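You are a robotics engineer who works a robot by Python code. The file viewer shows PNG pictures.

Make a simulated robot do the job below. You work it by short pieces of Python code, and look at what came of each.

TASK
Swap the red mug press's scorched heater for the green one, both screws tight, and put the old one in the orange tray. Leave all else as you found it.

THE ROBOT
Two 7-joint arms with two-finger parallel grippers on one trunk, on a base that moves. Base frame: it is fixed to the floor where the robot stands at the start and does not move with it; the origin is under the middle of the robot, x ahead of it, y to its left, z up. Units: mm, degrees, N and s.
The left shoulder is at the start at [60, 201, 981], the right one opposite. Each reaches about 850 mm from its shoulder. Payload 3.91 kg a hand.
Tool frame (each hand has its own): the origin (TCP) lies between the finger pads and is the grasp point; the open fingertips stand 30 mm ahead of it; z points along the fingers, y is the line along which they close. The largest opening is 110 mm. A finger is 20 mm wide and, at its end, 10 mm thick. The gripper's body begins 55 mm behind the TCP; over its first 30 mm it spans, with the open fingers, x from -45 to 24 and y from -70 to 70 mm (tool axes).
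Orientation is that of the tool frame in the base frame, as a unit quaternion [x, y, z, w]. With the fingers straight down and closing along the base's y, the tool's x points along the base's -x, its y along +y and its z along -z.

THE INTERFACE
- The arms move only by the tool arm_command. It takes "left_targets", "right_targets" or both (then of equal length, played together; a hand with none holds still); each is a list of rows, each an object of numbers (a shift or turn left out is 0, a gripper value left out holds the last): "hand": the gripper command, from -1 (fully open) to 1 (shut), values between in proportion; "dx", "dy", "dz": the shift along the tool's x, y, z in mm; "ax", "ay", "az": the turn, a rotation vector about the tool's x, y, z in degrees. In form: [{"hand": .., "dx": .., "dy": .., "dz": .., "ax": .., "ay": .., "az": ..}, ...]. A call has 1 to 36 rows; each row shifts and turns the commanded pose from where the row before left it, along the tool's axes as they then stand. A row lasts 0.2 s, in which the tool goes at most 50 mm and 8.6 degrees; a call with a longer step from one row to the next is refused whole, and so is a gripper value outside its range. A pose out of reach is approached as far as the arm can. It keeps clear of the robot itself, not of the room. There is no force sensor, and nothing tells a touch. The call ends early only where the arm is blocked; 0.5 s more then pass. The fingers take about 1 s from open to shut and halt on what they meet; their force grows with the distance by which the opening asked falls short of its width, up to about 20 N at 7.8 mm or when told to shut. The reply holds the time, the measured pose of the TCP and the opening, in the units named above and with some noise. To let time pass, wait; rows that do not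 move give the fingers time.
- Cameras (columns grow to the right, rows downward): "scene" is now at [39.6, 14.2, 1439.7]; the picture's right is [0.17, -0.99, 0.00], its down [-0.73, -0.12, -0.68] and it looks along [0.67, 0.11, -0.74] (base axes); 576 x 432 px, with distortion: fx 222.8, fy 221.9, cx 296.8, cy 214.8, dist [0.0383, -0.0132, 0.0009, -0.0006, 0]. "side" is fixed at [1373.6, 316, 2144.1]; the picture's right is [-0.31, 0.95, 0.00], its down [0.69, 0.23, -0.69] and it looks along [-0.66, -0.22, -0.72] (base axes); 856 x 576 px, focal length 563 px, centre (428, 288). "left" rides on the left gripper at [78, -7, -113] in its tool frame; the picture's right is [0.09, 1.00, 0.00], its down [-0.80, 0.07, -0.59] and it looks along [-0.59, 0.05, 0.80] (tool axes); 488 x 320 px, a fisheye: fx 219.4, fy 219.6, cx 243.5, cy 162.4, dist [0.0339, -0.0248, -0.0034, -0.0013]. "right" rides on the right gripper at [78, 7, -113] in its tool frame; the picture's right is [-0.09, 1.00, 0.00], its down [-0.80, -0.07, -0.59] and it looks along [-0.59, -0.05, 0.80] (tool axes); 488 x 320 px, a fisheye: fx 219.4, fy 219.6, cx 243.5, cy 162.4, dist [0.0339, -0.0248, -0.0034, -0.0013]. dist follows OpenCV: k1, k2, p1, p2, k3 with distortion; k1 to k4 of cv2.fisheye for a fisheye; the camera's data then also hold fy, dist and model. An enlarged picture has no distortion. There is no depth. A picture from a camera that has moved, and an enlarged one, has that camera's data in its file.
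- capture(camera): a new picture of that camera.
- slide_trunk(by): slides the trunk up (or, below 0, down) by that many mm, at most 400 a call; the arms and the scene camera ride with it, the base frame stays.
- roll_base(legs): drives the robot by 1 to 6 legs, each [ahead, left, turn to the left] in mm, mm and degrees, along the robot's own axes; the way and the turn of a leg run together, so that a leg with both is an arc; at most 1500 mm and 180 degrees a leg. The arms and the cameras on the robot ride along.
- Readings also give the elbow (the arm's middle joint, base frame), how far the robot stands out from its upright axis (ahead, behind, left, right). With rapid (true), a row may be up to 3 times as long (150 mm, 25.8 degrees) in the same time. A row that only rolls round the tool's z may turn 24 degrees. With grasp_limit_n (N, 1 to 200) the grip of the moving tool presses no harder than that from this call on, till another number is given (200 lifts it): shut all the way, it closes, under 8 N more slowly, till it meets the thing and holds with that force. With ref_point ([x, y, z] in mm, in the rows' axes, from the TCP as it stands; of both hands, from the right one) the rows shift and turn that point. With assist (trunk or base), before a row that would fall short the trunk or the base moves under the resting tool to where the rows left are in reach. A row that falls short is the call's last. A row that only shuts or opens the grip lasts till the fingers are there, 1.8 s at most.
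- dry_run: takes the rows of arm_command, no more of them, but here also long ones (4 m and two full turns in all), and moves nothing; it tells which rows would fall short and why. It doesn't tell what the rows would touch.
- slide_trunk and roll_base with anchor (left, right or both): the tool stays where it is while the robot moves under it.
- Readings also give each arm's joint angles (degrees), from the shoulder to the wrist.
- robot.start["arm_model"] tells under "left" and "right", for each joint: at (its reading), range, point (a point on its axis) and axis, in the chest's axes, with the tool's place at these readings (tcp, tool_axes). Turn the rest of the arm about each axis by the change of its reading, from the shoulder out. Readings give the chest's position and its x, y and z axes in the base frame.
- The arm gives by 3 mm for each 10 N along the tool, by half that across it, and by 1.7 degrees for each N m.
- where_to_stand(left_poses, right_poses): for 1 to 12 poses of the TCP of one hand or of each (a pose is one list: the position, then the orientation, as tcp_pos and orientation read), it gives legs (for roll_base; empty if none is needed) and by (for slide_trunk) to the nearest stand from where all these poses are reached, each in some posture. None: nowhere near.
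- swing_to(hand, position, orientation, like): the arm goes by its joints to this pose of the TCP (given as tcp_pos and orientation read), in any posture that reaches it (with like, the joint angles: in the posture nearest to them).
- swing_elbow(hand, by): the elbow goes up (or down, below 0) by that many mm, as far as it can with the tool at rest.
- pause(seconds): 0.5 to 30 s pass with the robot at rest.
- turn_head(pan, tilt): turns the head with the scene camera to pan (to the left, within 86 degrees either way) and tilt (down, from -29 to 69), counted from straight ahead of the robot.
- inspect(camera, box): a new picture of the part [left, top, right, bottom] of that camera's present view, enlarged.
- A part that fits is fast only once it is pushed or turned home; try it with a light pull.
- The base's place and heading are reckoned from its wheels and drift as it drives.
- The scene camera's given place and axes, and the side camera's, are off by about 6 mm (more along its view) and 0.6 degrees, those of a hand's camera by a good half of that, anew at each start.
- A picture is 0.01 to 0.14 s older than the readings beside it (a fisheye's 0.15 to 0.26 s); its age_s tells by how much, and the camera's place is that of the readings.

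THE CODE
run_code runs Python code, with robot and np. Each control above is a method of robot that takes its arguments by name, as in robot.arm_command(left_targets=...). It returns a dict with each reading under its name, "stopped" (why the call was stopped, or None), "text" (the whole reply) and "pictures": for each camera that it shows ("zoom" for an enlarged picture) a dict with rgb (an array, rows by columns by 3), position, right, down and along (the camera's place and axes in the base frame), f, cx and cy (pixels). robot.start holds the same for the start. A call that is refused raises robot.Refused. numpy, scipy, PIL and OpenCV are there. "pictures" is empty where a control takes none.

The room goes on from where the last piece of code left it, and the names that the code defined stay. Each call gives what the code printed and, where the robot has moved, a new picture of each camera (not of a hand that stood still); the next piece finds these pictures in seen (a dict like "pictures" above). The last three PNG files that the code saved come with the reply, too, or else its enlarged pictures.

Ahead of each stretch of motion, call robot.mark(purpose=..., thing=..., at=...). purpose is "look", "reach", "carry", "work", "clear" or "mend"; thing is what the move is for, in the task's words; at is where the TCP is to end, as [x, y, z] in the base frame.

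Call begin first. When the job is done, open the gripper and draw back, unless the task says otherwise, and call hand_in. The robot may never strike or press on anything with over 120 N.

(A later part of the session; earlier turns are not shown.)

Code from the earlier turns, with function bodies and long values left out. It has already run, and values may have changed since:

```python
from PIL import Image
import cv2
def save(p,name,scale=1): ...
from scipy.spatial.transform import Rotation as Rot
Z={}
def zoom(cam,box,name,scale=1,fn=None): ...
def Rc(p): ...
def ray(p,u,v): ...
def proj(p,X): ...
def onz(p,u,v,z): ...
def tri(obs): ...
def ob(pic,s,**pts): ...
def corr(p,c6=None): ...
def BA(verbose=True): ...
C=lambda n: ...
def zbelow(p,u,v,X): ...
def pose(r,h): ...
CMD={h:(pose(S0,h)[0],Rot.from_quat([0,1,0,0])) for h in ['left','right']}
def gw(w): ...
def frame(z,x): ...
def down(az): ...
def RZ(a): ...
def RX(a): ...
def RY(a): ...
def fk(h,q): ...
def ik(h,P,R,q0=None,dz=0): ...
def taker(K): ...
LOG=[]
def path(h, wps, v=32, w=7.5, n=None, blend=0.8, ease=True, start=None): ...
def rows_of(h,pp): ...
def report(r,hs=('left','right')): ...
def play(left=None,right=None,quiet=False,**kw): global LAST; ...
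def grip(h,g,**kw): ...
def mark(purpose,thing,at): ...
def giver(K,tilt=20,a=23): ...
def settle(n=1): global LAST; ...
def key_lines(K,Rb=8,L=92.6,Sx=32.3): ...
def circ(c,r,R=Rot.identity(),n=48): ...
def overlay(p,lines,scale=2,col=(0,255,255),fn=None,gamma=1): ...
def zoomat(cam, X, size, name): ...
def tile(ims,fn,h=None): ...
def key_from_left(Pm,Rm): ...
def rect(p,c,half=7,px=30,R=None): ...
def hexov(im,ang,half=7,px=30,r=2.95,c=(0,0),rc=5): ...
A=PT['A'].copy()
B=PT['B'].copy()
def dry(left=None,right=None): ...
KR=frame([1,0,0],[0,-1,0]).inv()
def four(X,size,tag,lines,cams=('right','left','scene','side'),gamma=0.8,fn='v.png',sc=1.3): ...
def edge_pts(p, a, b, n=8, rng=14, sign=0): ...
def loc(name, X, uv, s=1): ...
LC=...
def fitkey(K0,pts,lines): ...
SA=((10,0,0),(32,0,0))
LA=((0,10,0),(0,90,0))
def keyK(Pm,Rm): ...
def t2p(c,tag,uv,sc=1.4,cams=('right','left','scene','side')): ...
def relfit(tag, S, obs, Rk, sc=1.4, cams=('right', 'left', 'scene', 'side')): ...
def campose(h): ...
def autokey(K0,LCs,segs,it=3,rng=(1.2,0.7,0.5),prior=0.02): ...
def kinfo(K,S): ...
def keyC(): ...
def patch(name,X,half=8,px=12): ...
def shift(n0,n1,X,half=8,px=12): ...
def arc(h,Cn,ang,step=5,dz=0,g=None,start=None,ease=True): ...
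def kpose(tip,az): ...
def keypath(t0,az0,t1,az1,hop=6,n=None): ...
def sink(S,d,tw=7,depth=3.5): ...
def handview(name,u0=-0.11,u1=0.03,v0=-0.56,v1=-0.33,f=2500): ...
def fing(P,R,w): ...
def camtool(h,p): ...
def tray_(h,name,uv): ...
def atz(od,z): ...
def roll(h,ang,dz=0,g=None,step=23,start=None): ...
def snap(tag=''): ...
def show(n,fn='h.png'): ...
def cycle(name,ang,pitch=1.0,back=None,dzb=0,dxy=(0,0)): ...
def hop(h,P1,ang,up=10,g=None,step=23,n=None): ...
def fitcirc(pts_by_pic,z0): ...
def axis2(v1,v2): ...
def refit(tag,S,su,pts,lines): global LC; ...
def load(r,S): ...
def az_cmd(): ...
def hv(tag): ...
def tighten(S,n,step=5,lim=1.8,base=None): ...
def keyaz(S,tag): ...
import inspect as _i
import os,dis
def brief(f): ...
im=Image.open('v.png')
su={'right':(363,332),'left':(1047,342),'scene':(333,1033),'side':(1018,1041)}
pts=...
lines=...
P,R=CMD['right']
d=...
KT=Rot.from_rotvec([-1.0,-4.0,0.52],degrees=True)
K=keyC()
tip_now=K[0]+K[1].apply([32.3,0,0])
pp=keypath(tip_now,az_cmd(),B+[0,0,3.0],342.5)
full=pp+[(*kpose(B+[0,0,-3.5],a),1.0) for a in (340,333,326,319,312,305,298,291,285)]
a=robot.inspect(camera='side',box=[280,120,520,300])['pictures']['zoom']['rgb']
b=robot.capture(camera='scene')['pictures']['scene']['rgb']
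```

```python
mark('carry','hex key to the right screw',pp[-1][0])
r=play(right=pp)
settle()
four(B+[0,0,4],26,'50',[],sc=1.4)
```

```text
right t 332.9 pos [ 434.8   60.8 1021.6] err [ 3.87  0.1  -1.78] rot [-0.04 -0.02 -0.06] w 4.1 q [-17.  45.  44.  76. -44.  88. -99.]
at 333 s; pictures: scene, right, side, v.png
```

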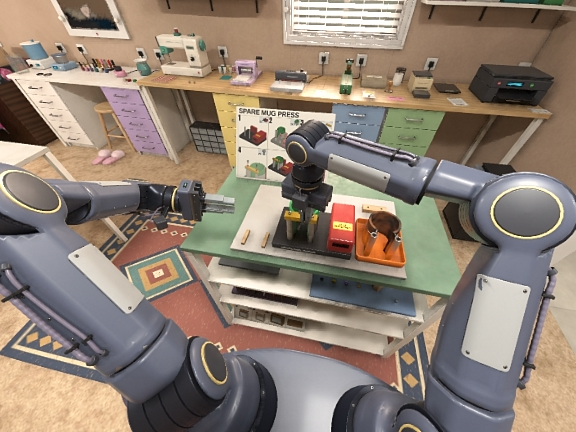

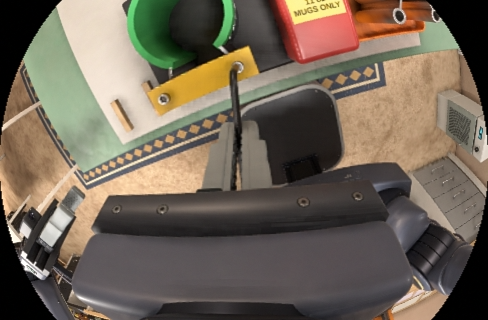

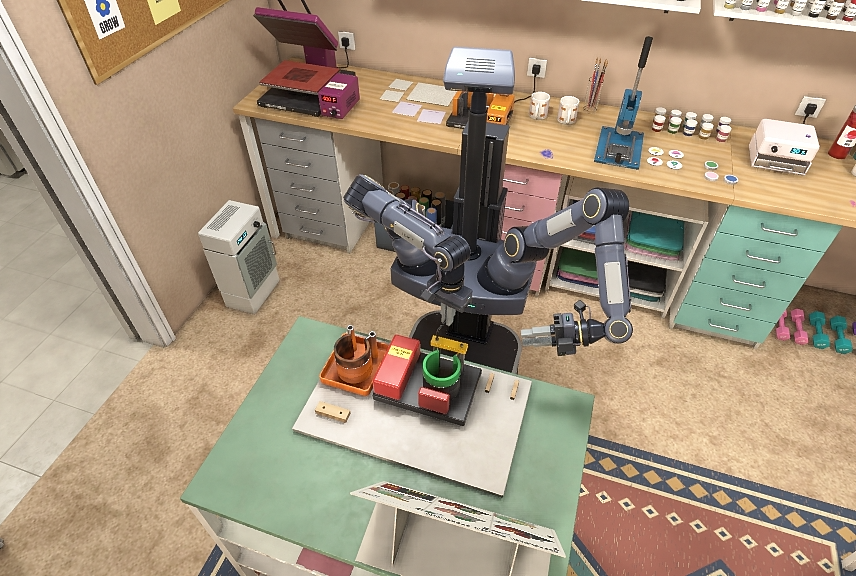

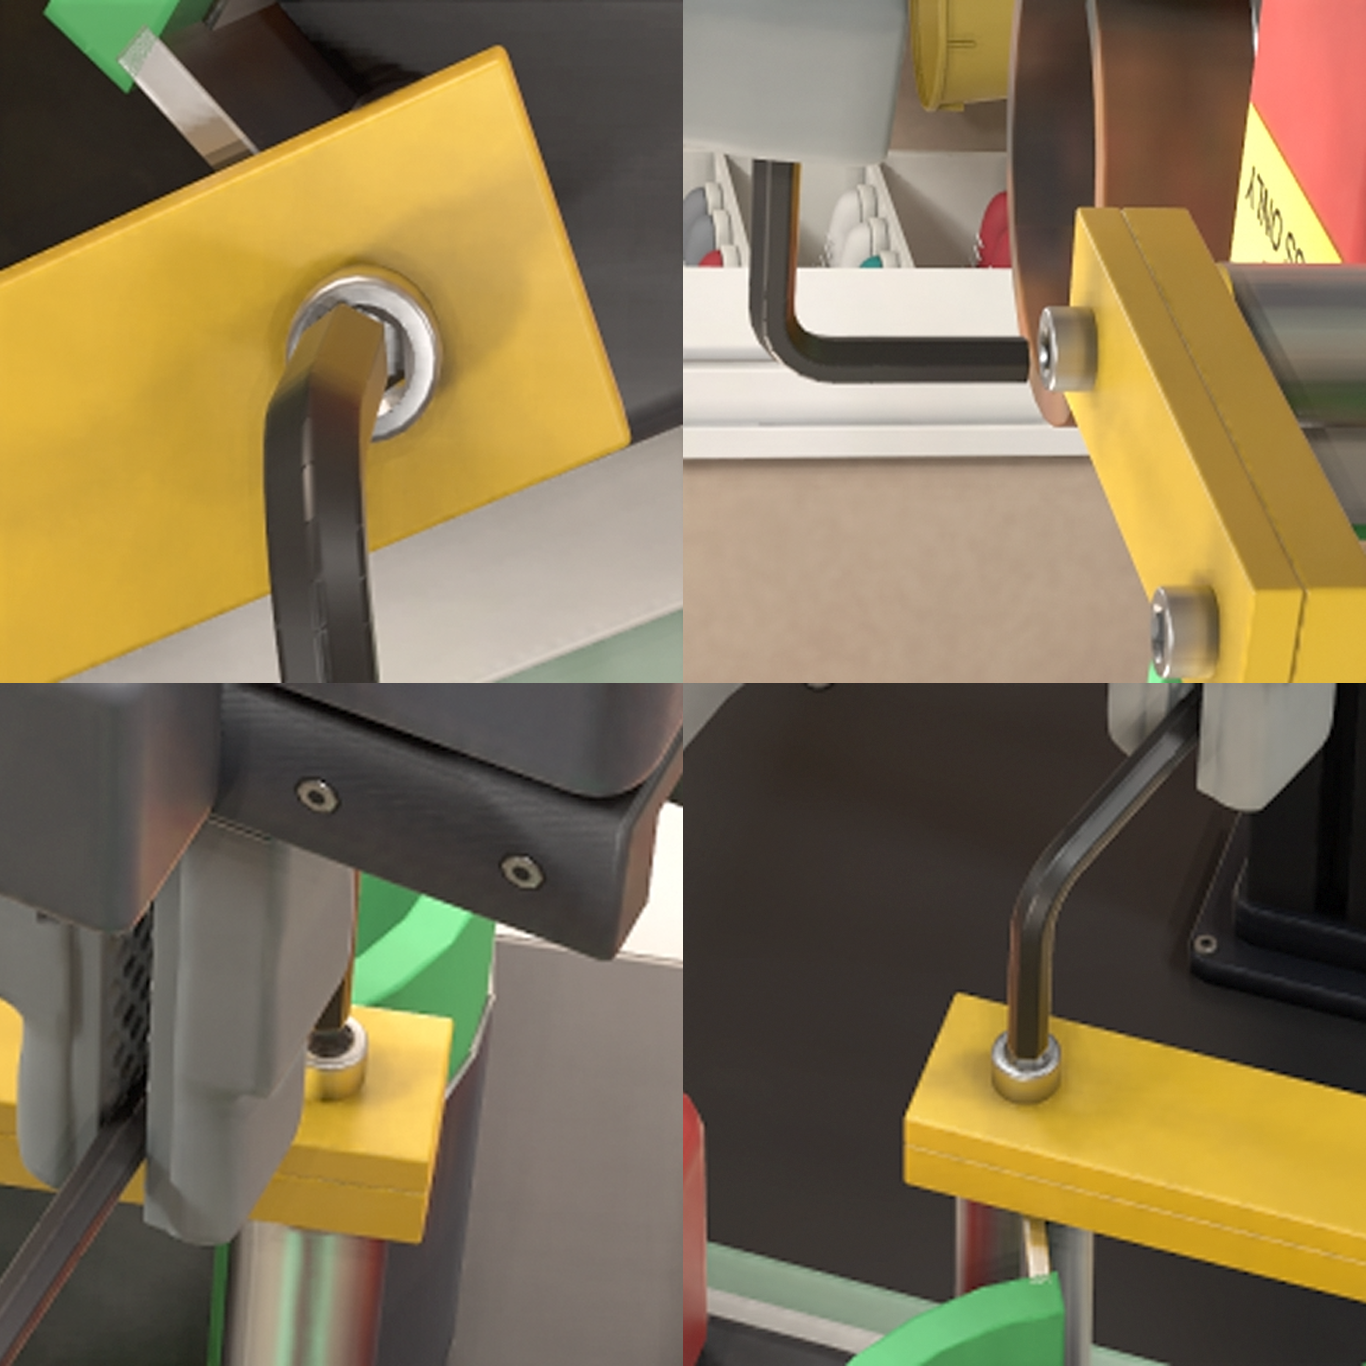

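```python
P,R=CMD['right']
d=relfit('50',B,{'right':((363,351),(344,304),(0,-2.887,0)),'left':((1047,349),(1029,359),(0,0,0)),'scene':((331,1040),(329,1019),(0,0,0)),'side':((1026,1056),(1028,1049),(0,0,0))},R*KT*KR)
im=np.array(Image.open('v.png'))
def cr(u,v,s=110): 
    return cv2.resize(im[v-s:v+s,u-s:u+s],None,fx=3,fy=3,interpolation=cv2.INTER_CUBIC)
Image.fromarray(np.vstack([np.hstack([cr(360,350),cr(1040,350)]),np.hstack([cr(330,1035),cr(1026,1050)])])).save('w.png')
```

```text
tip-screw [0.66 0.67 2.55] res [0.31 0.29 0.25 0.19]
at 333 s; pictures: w.png
```

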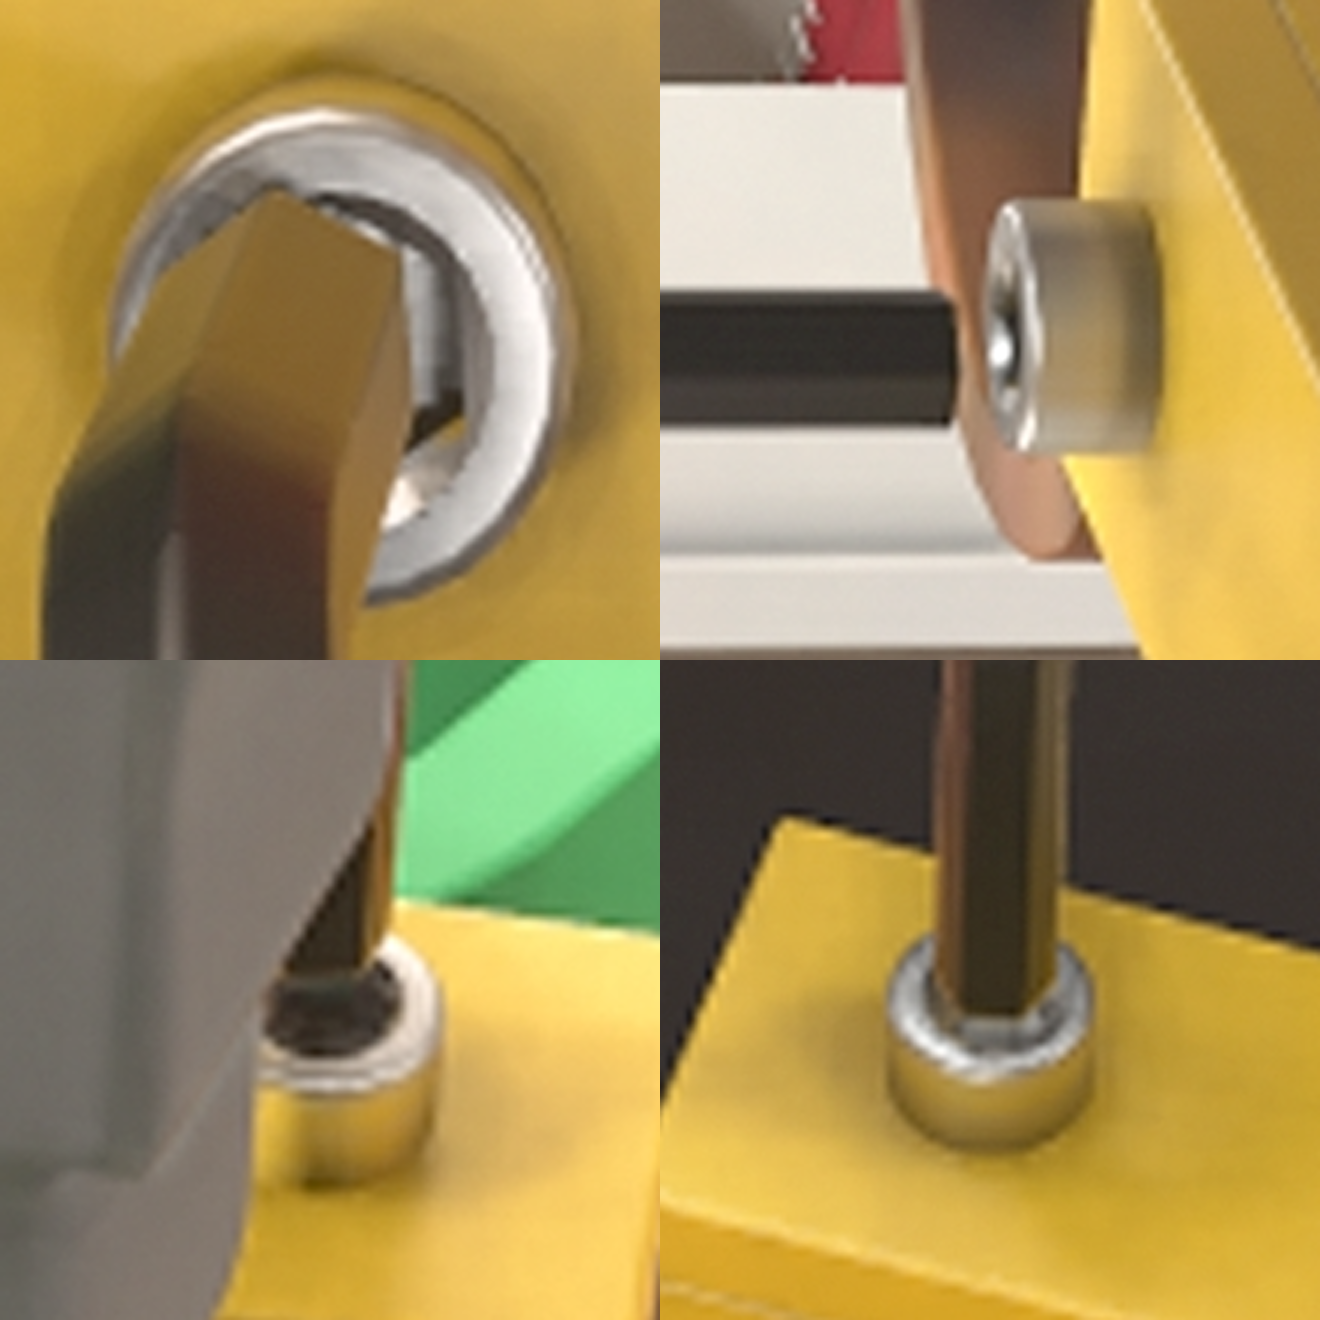

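```python
d=relfit('50',B,{'right':((362.3,358),(342.7,303.3),(0,-2.887,0)),'left':((1046.7,348.7),(1027.5,360),(0,0,0)),'scene':((330,1041.7),(328.3,1021),(0,0,0)),'side':((1026.7,1054.3),(1027.7,1047),(0,0,0))},R*KT*KR)
pp=sink(B,d,tw=-6,depth=3.6)
mark('work','hex key into the right screw',pp[-1][0])
r=play(right=pp)
settle()
print(load(r,B),az_cmd())
four(B+[0,0,4],26,'51',[],sc=1.4)
```

```text
tip-screw [0.92 0.55 2.62] res [0.15 0.24 0.11 0.24]
right t 335.0 pos [ 434.8   65.8 1015.1] err [ 3.1   0.64 -2.06] rot [-0.04  0.   -0.23] w 4.1 q [-18.  46.  42.  76. -44.  87. -93.]
(np.float64(-1.7346745577599045), np.float64(-0.22624496219423074), 4.1, np.float64(-2.062898309506977)) 336.5
at 336 s; pictures: scene, right, side, v.png
```

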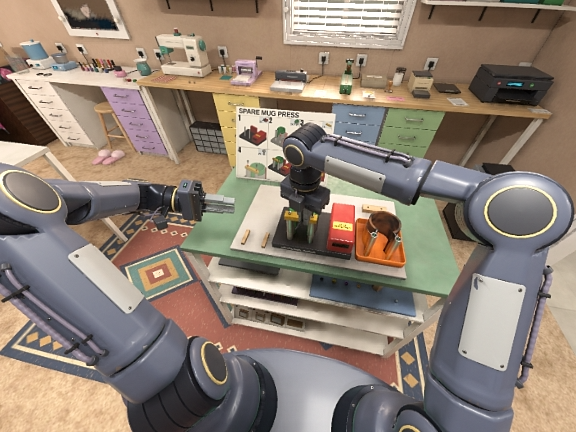

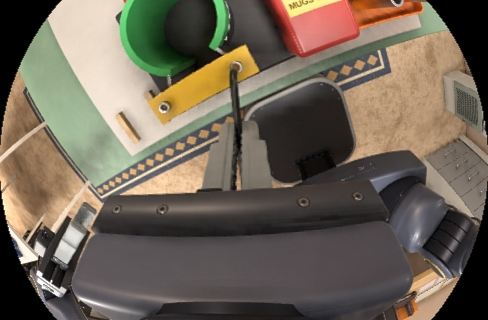

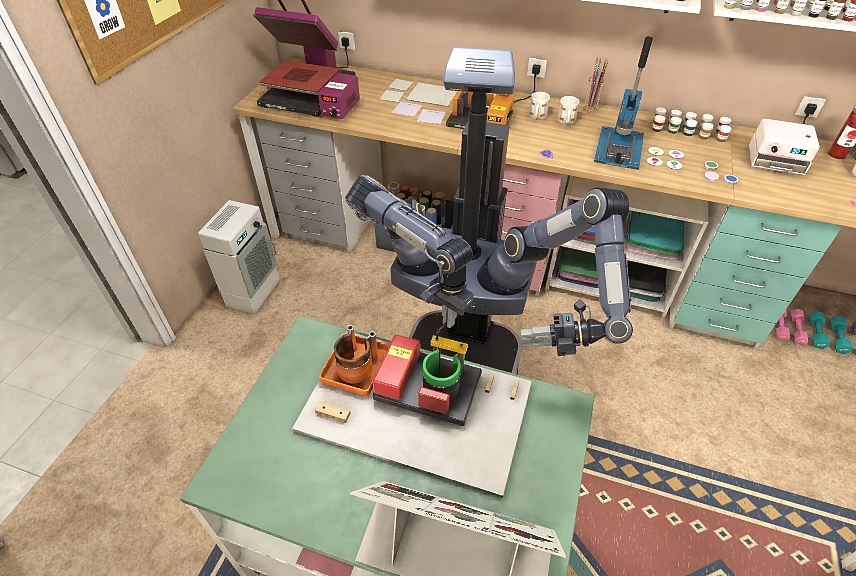

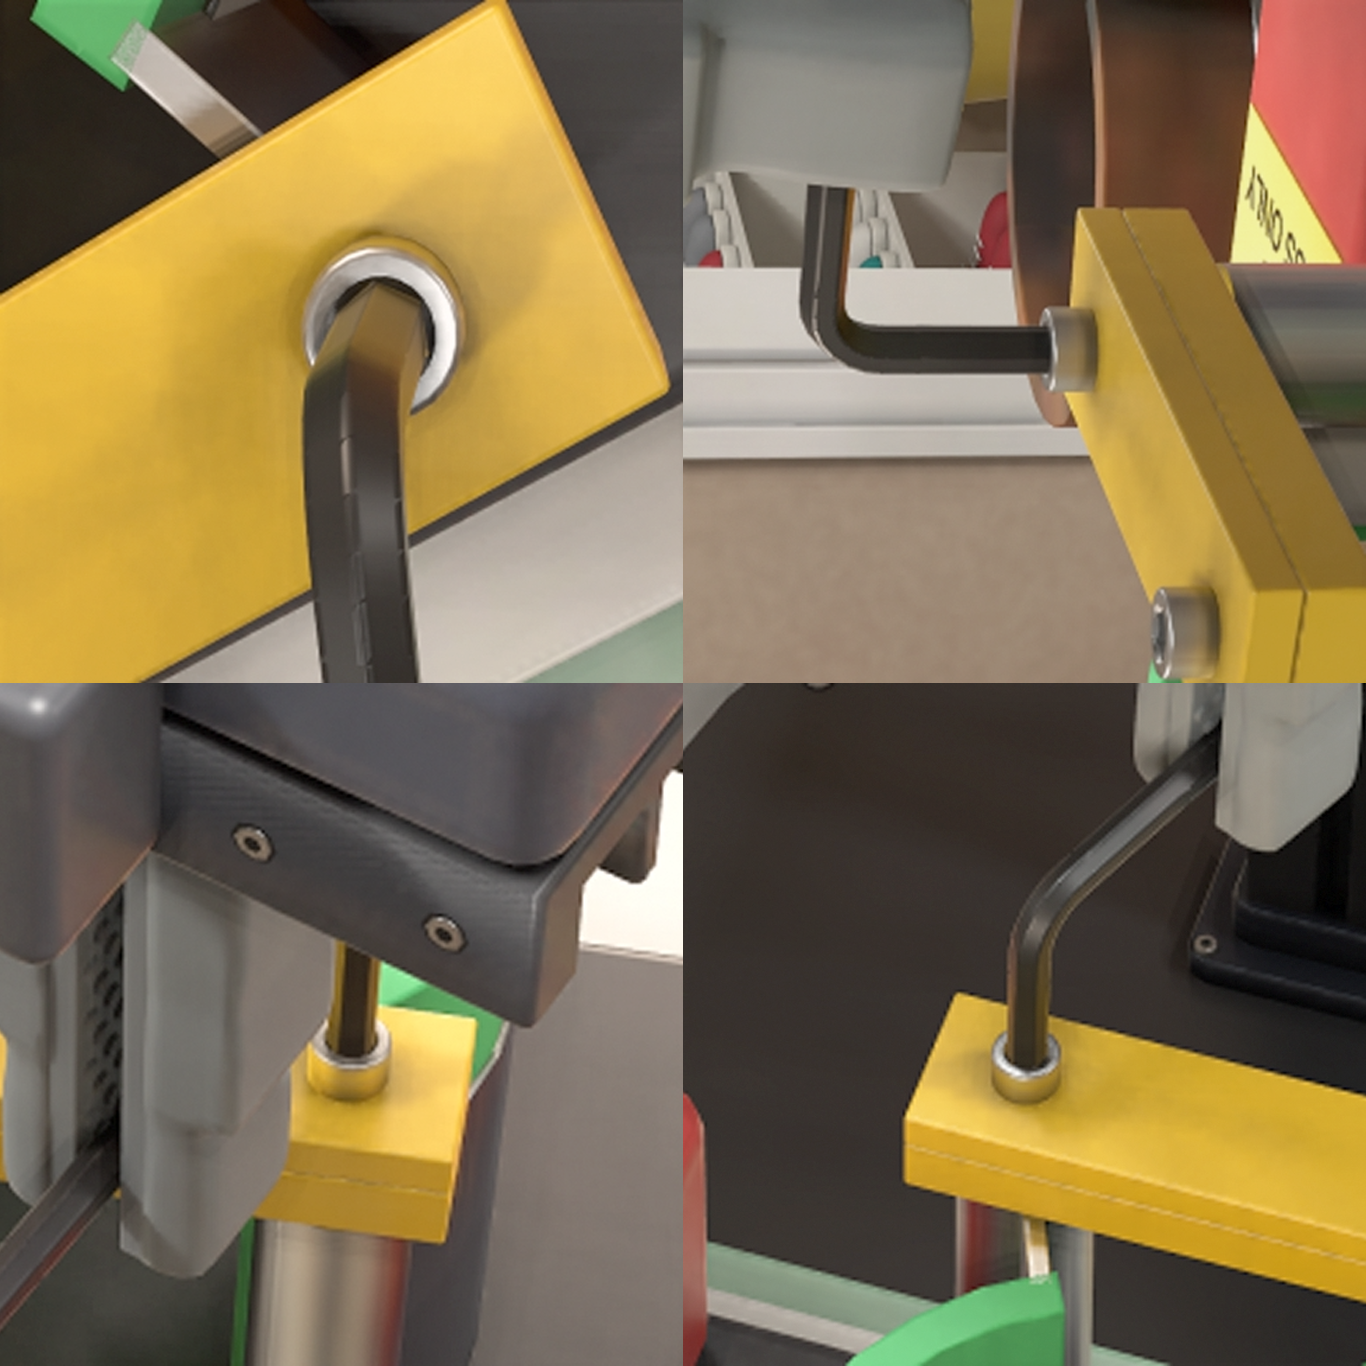

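```python
pp=arc('right',B,-34,5)
mark('work','tighten the right screw',pp[-1][0])
r=play(right=pp)
print(load(r,B),az_cmd())
four(B+[0,0,4],26,'52',[],sc=1.4)
```

```text
right t 337.6 pos [ 452.3   85.7 1017.1] err [ 2.12 -2.55 -0.06] rot [-0.26 -0.01  0.36] w 4.2 q [-25.  50.  34.  66. -41.  90. -64.]
(np.float64(-0.3141597755125407), np.float64(0.35607948084045127), 4.2, np.float64(-0.06289830950697706)) 302.5
at 338 s; pictures: scene, right, side, v.png
```

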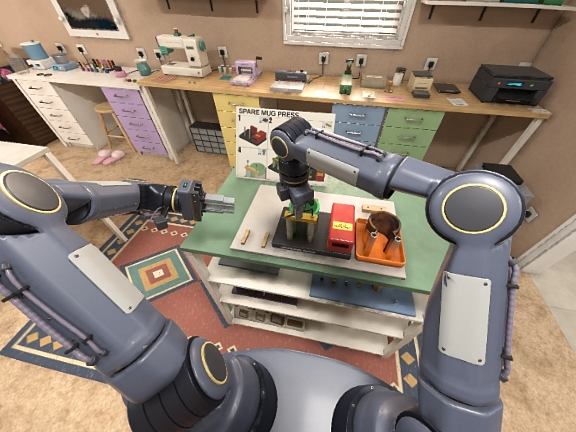

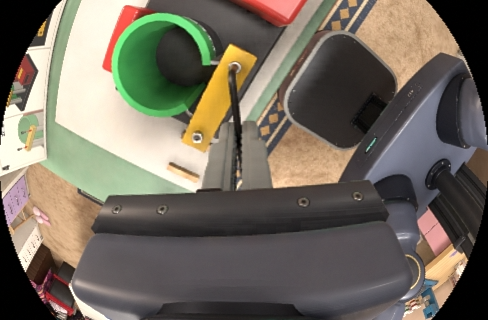

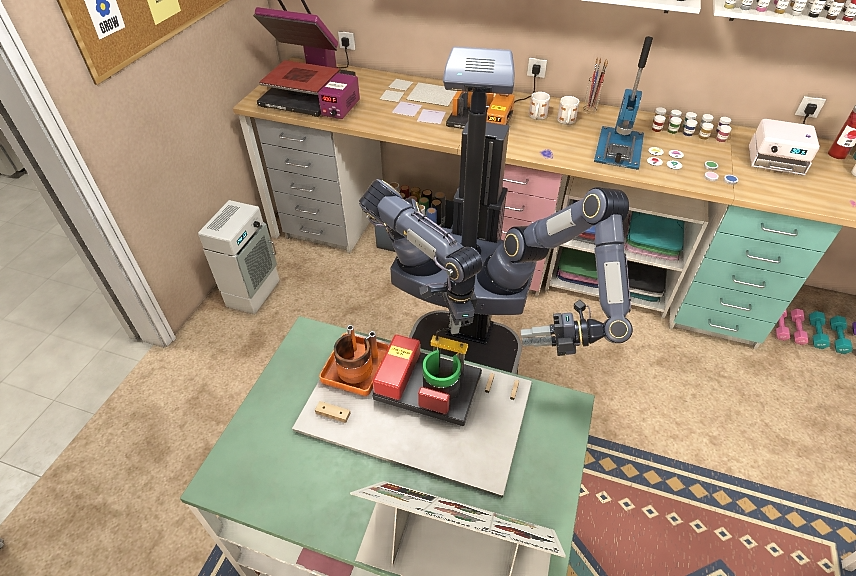

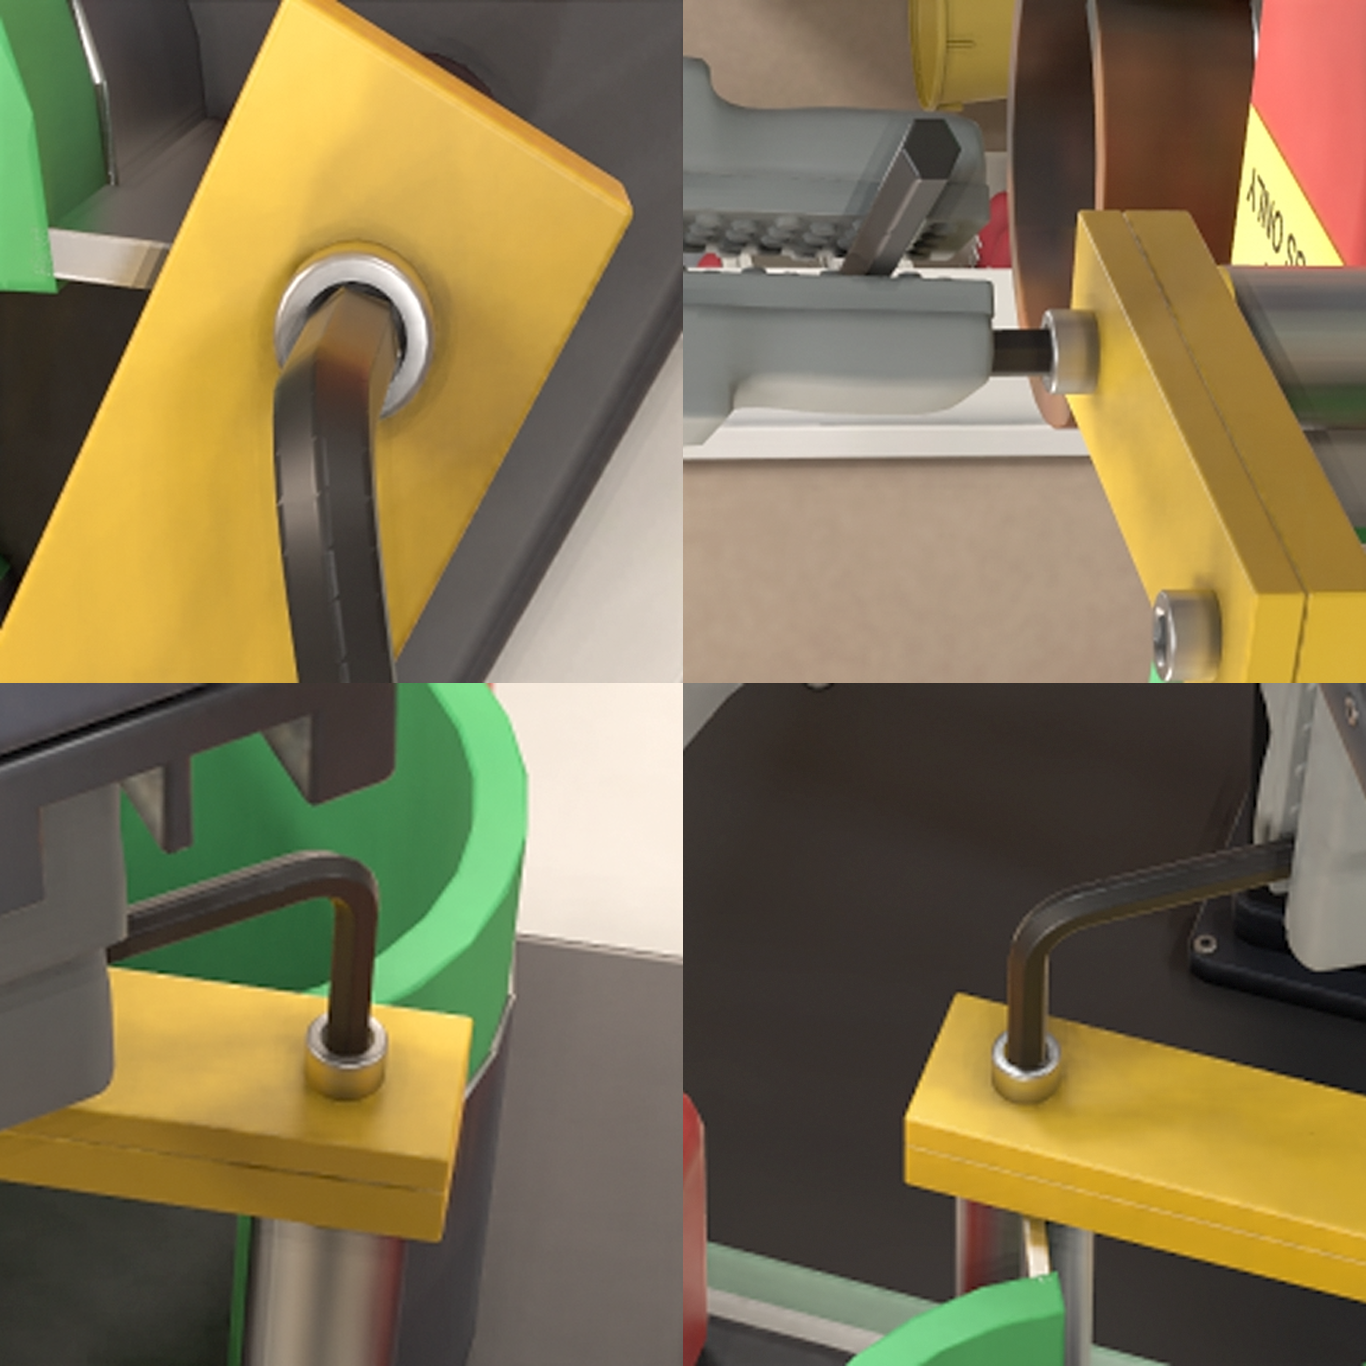

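```python
pp=arc('right',B,-13,3.5)
mark('work','tighten the right screw',pp[-1][0])
r=play(right=pp)
print(load(r,B),az_cmd())
four(B+[0,0,4],26,'53',[],sc=1.4)
```

```text
right t 338.9 pos [ 460.3   91.3 1016.5] err [-0.   -2.29 -0.66] rot [-0.33  0.18  0.84] w 4.2 q [-27.  52.  32.  62. -40.  92. -53.]
(np.float64(0.8368317710567708), np.float64(0.8386102741944913), 4.2, np.float64(-0.6628983095069998)) 289.5
at 339 s; pictures: scene, right, side, v.png
```

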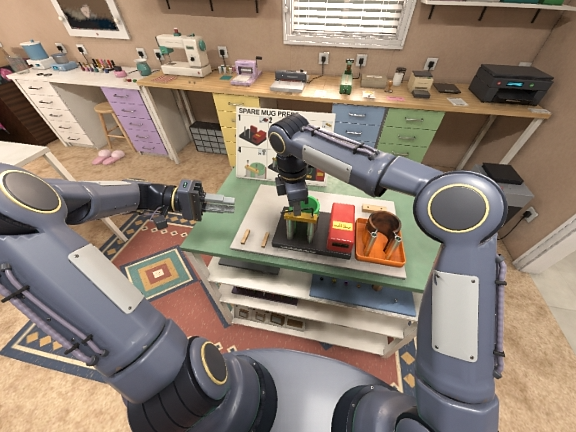

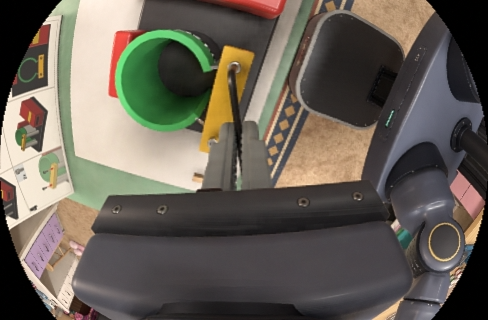

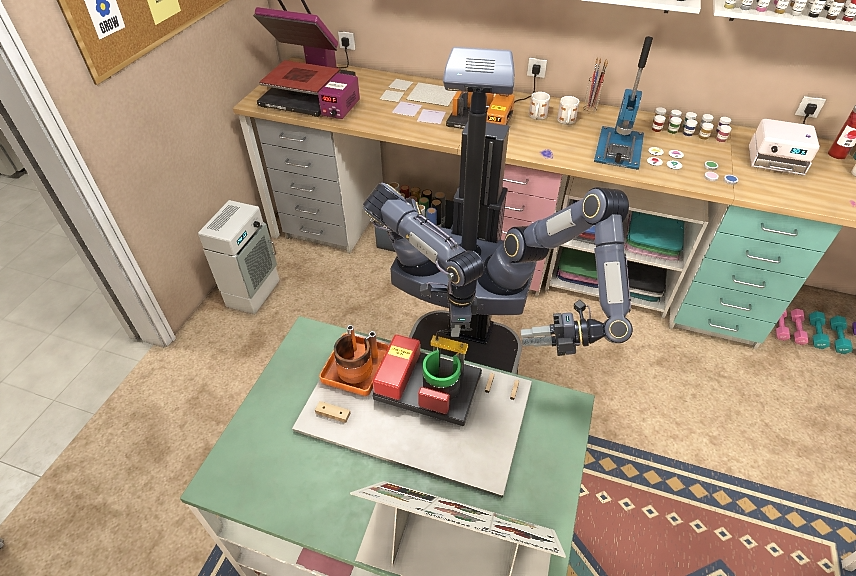

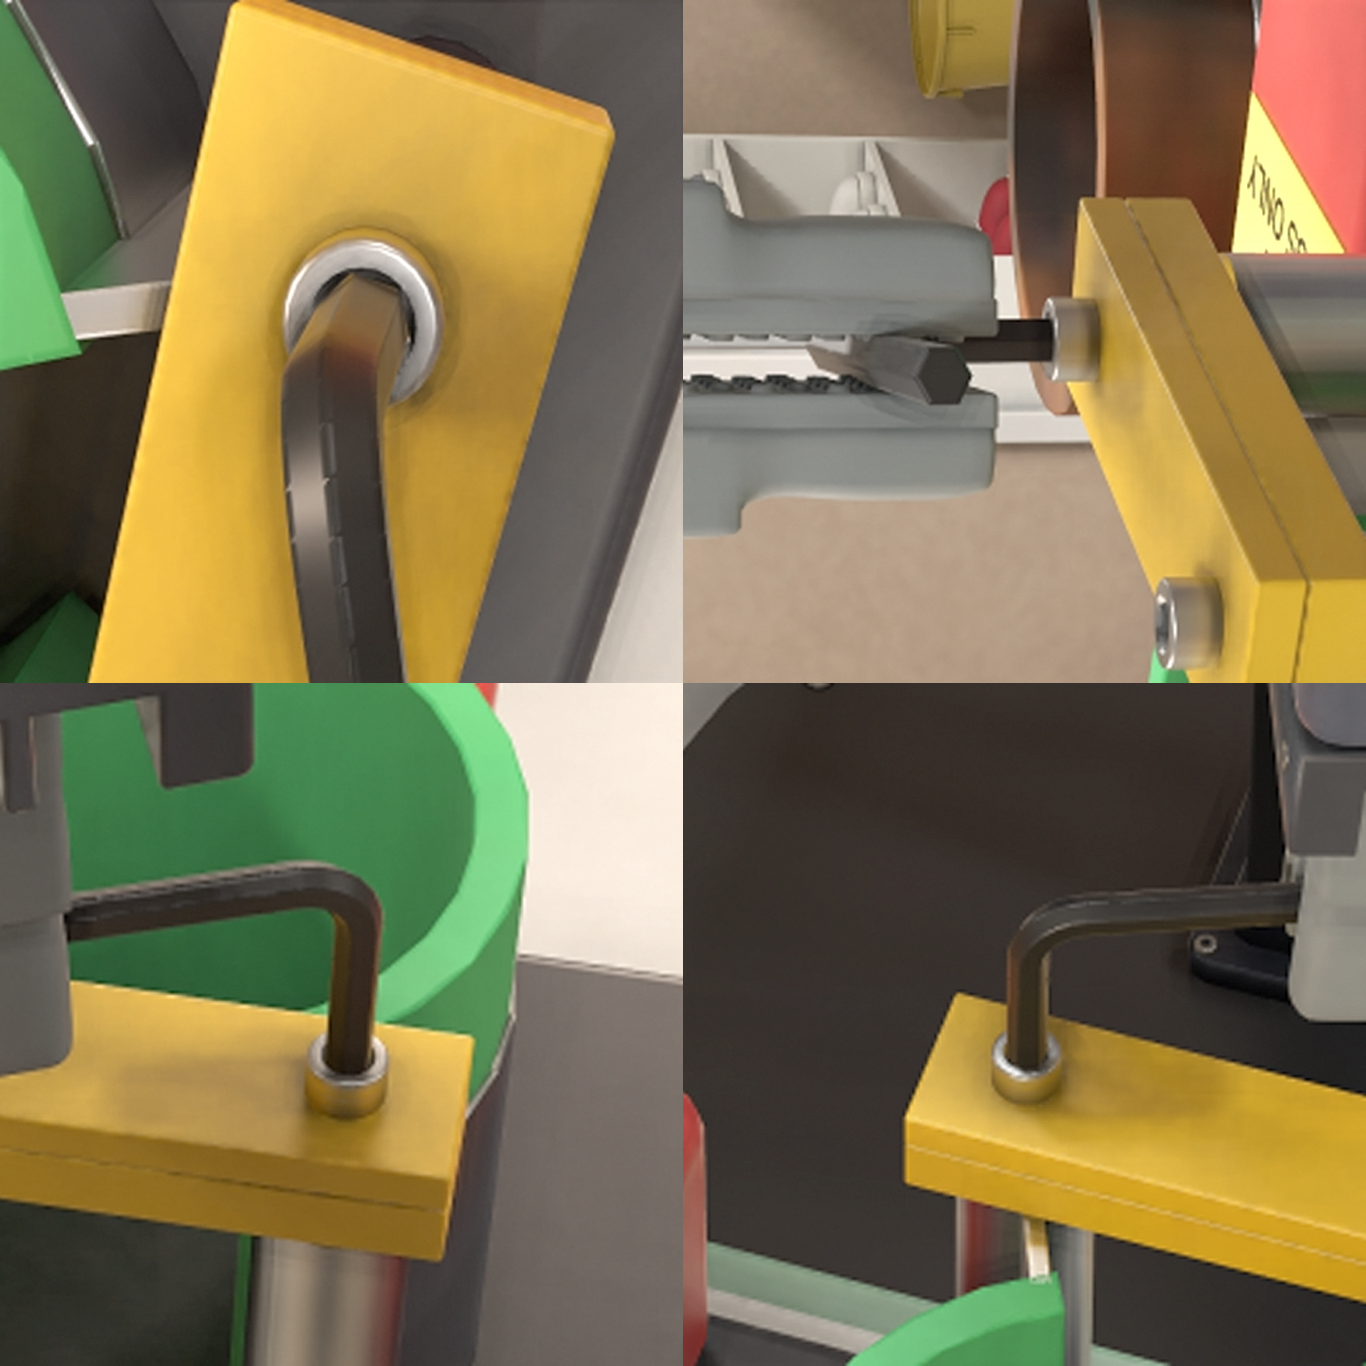

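```python
print([type(x) for x in LOG[-1]])
for l in LOG[-14:]:
    r_=[x for x in l if isinstance(x,dict) and 'right_grip_width' in x]
    c_=[x for x in l if isinstance(x,dict) and 'right' in x and 'right_grip_width' not in x]
    if r_ and c_:
        r_=r_[0];Pc,Rq=c_[0]['right'];P_,R_=pose(r_,'right')
        v=(Rq*KT).apply([1,0,0])
        print(r_.get('time',r_.get('t')),Pc.round(1),round(np.degrees(np.arctan2(v[1],v[0]))%360,1),(P_-Pc).round(1),np.degrees((R_*Rq.inv()).as_rotvec()).round(2),r_['right_grip_width'])
    else: print([str(x)[:100] for x in l])
print([k for k in Z.keys() if k.startswith('right')][-14:])
```

```text
[<class 'dict'>, <class 'dict'>]
320.4 [ 429.8  123.6 1016.6] 349.4 [ 1.6 -0.1 -1.1] [-0.44  0.12 -0.11] 3.9
321.1 [ 430.8  127.9 1016.6] 344.4 [ 2.1 -0.6 -0.5] [-0.43  0.11  0.16] 4.0
321.8 [ 432.2  132.1 1016.6] 339.4 [ 3.  -1.8  0.3] [-0.38  0.31  0.18] 4.0
322.5 [ 433.9  136.2 1016.6] 334.4 [ 1.4 -0.3  0.7] [-0.36 -0.18  0.51] 4.0
323.7 [ 436.   140.1 1016.6] 329.4 [ 2.3 -1.4 -0.9] [-0.23 -0.13  0.45] 4.3
324.9 [ 438.4  143.8 1016.5] 324.4 [ 1.4 -0.9 -0.6] [-0.15  0.15  0.44] 4.3
326.2 [ 441.7  147.9 1016.5] 318.4 [ 1.8 -1.6  0.7] [-0.5   0.09  0.49] 4.4
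327.3 [ 445.4  151.7 1016.5] 312.4 [ 1.3 -2.6 -0.4] [0.05 0.18 0.69] 4.4
328.5 [ 449.5  155.1 1016.5] 306.4 [ 0.7 -1.1 -1.5] [-0.17  0.19  0.89] 4.6
330.6 [ 447.1  153.2 1027.5] 309.9 [ 2.1 -1.7 -1.1] [ 0.01 -0.36 -0.19] 4.2
332.9 [ 430.9   60.7 1023.4] 342.5 [ 3.9  0.1 -1.8] [-0.04 -0.02 -0.06] 4.1
335.0 [ 431.7   65.2 1017.2] 336.5 [ 3.1  0.6 -2.1] [-0.04  0.   -0.23] 4.1
337.6 [ 450.2   88.2 1017.2] 302.5 [ 2.1 -2.5 -0.1] [-0.26 -0.01  0.36] 4.2
338.9 [ 460.3   93.6 1017.2] 289.5 [-0.  -2.3 -0.7] [-0.33  0.18  0.84] 4.2
['right40', 'right41', 'right42', 'right43', 'right44', 'right45', 'right46', 'right47', 'right48', 'right49', 'right50', 'right51', 'right52', 'right53']
at 339 s; pictures: none, as the robot has not moved
```

```python
def keydir(tag):
    p=Z['right'+tag]; return p
ims=[]
for t in ['44','47','48','49','50','51','52','53']:
    p=Z['right'+t]; im=p['rgb'].copy()
    # common frame: shift by principal point so that all share the camera's pixel grid
    M=np.float32([[1820.4/p['f'],0,360-p['cx']*1820.4/p['f']],[0,1820.4/p['f'],1080-p['cy']*1820.4/p['f']]])
    im=cv2.warpAffine(im,M,(488,488))
    for x in range(0,488,61): cv2.line(im,(x,0),(x,487),(0,255,255),1)
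    cv2.putText(im,t,(10,30),0,1,(255,255,255),2); ims.append(im)
    print(t,p['f'],p['cx'],p['cy'])
Image.fromarray(np.vstack([np.hstack(ims[:4]),np.hstack(ims[4:])])).save('w.png')
```

```text
44 1820.4 339.3 1092.4
47 1820.4 339.3 1072.4
48 1820.4 321.4 1111.9
49 1820.4 330.6 1111.4
50 1820.4 312.2 1091.3
51 1820.4 339.3 1072.4
52 1820.4 330.1 1071.8
53 1820.4 338.7 1062.1
at 339 s; pictures: w.png
```

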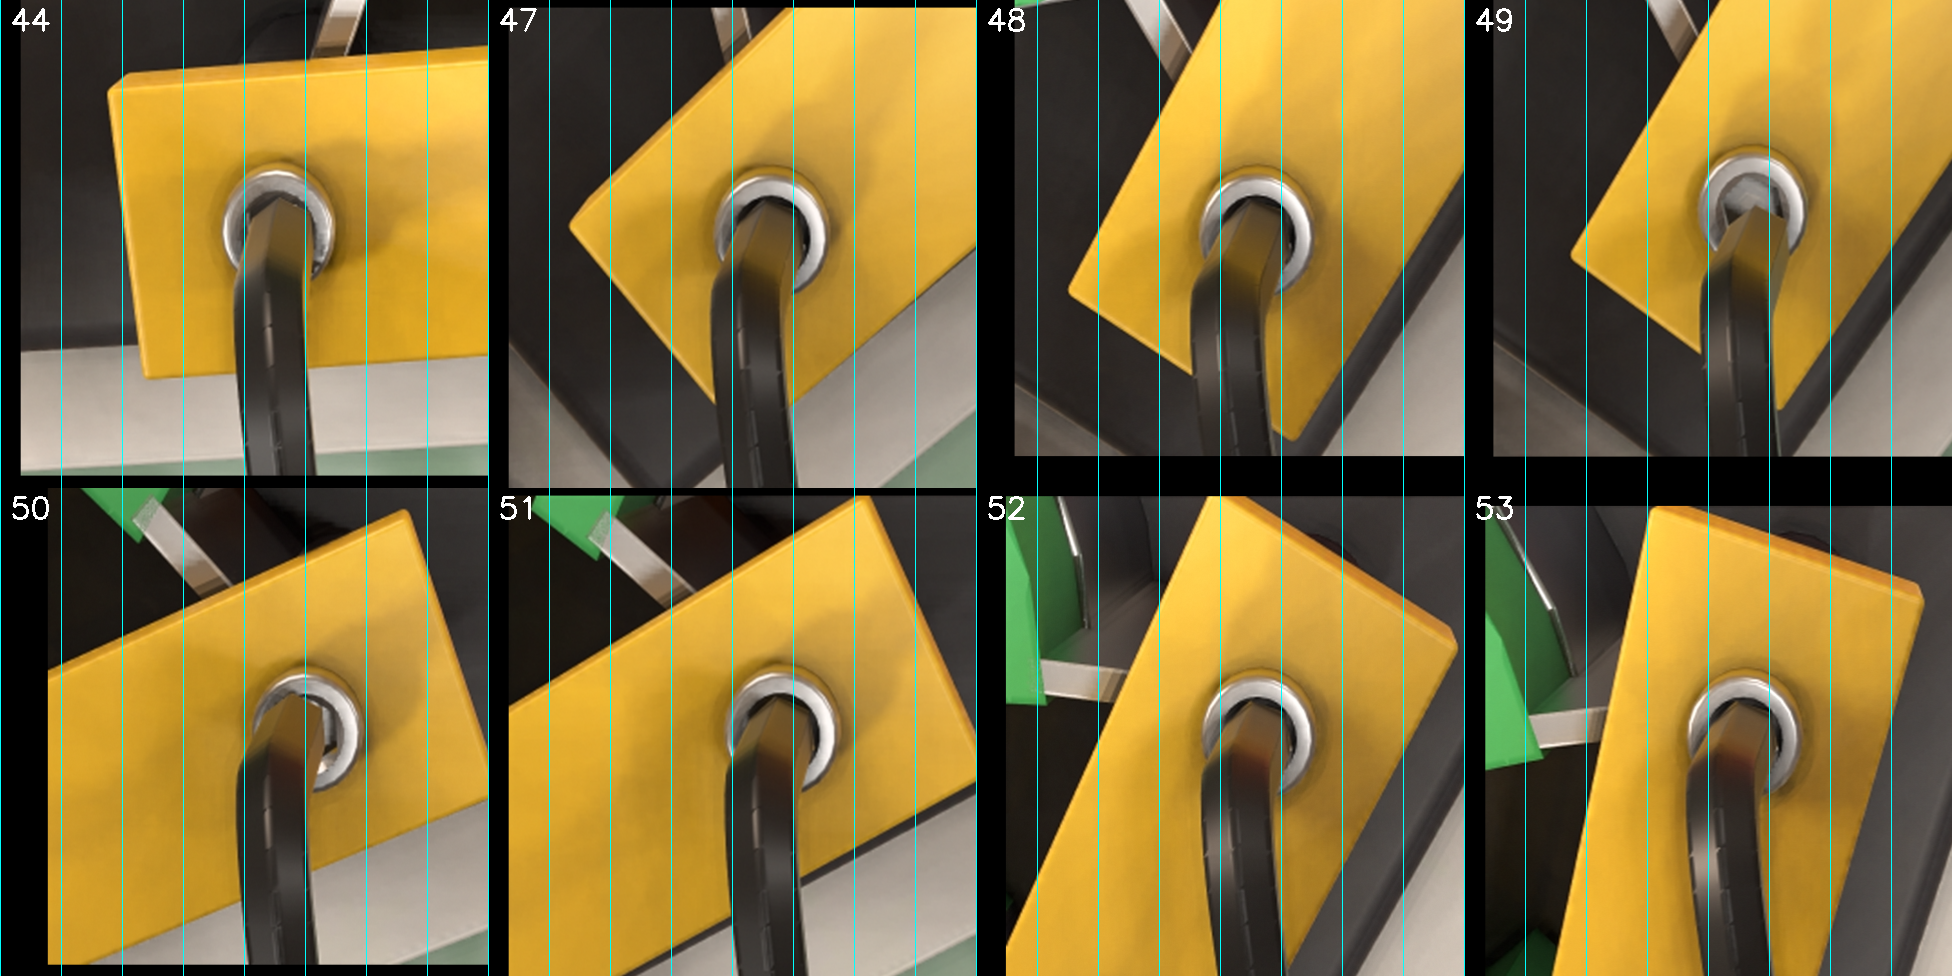

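```python
pp=arc('right',B,-6,3)
mark('work','tighten the right screw',pp[-1][0])
r=play(right=pp)
print(load(r,B),az_cmd())
four(B+[0,0,4],26,'54',[],sc=1.4)
ims=[]
for t in ['48','49','53','54']:
    p=Z['right'+t]; im=p['rgb'].copy()
    M=np.float32([[1820.4/p['f'],0,360-p['cx']*1820.4/p['f']],[0,1820.4/p['f'],1080-p['cy']*1820.4/p['f']]])
    im=cv2.warpAffine(im,M,(488,488))
    for x in range(0,488,61): cv2.line(im,(x,0),(x,487),(0,255,255),1)
    cv2.putText(im,t,(10,30),0,1,(255,255,255),2); ims.append(im)
Image.fromarray(np.hstack(ims)).save('w.png')
```

```text
right t 339.6 pos [ 465.3   92.6 1016.6] err [-0.03 -2.66 -0.56] rot [-0.39  0.15  1.01] w 4.8 q [-28.  53.  31.  60. -40.  93. -48.]
(np.float64(0.7286663922191122), np.float64(1.0127754483027163), 4.8, np.float64(-0.5628983095068634)) 283.5
at 340 s; pictures: scene, right, side, v.png, w.png
```

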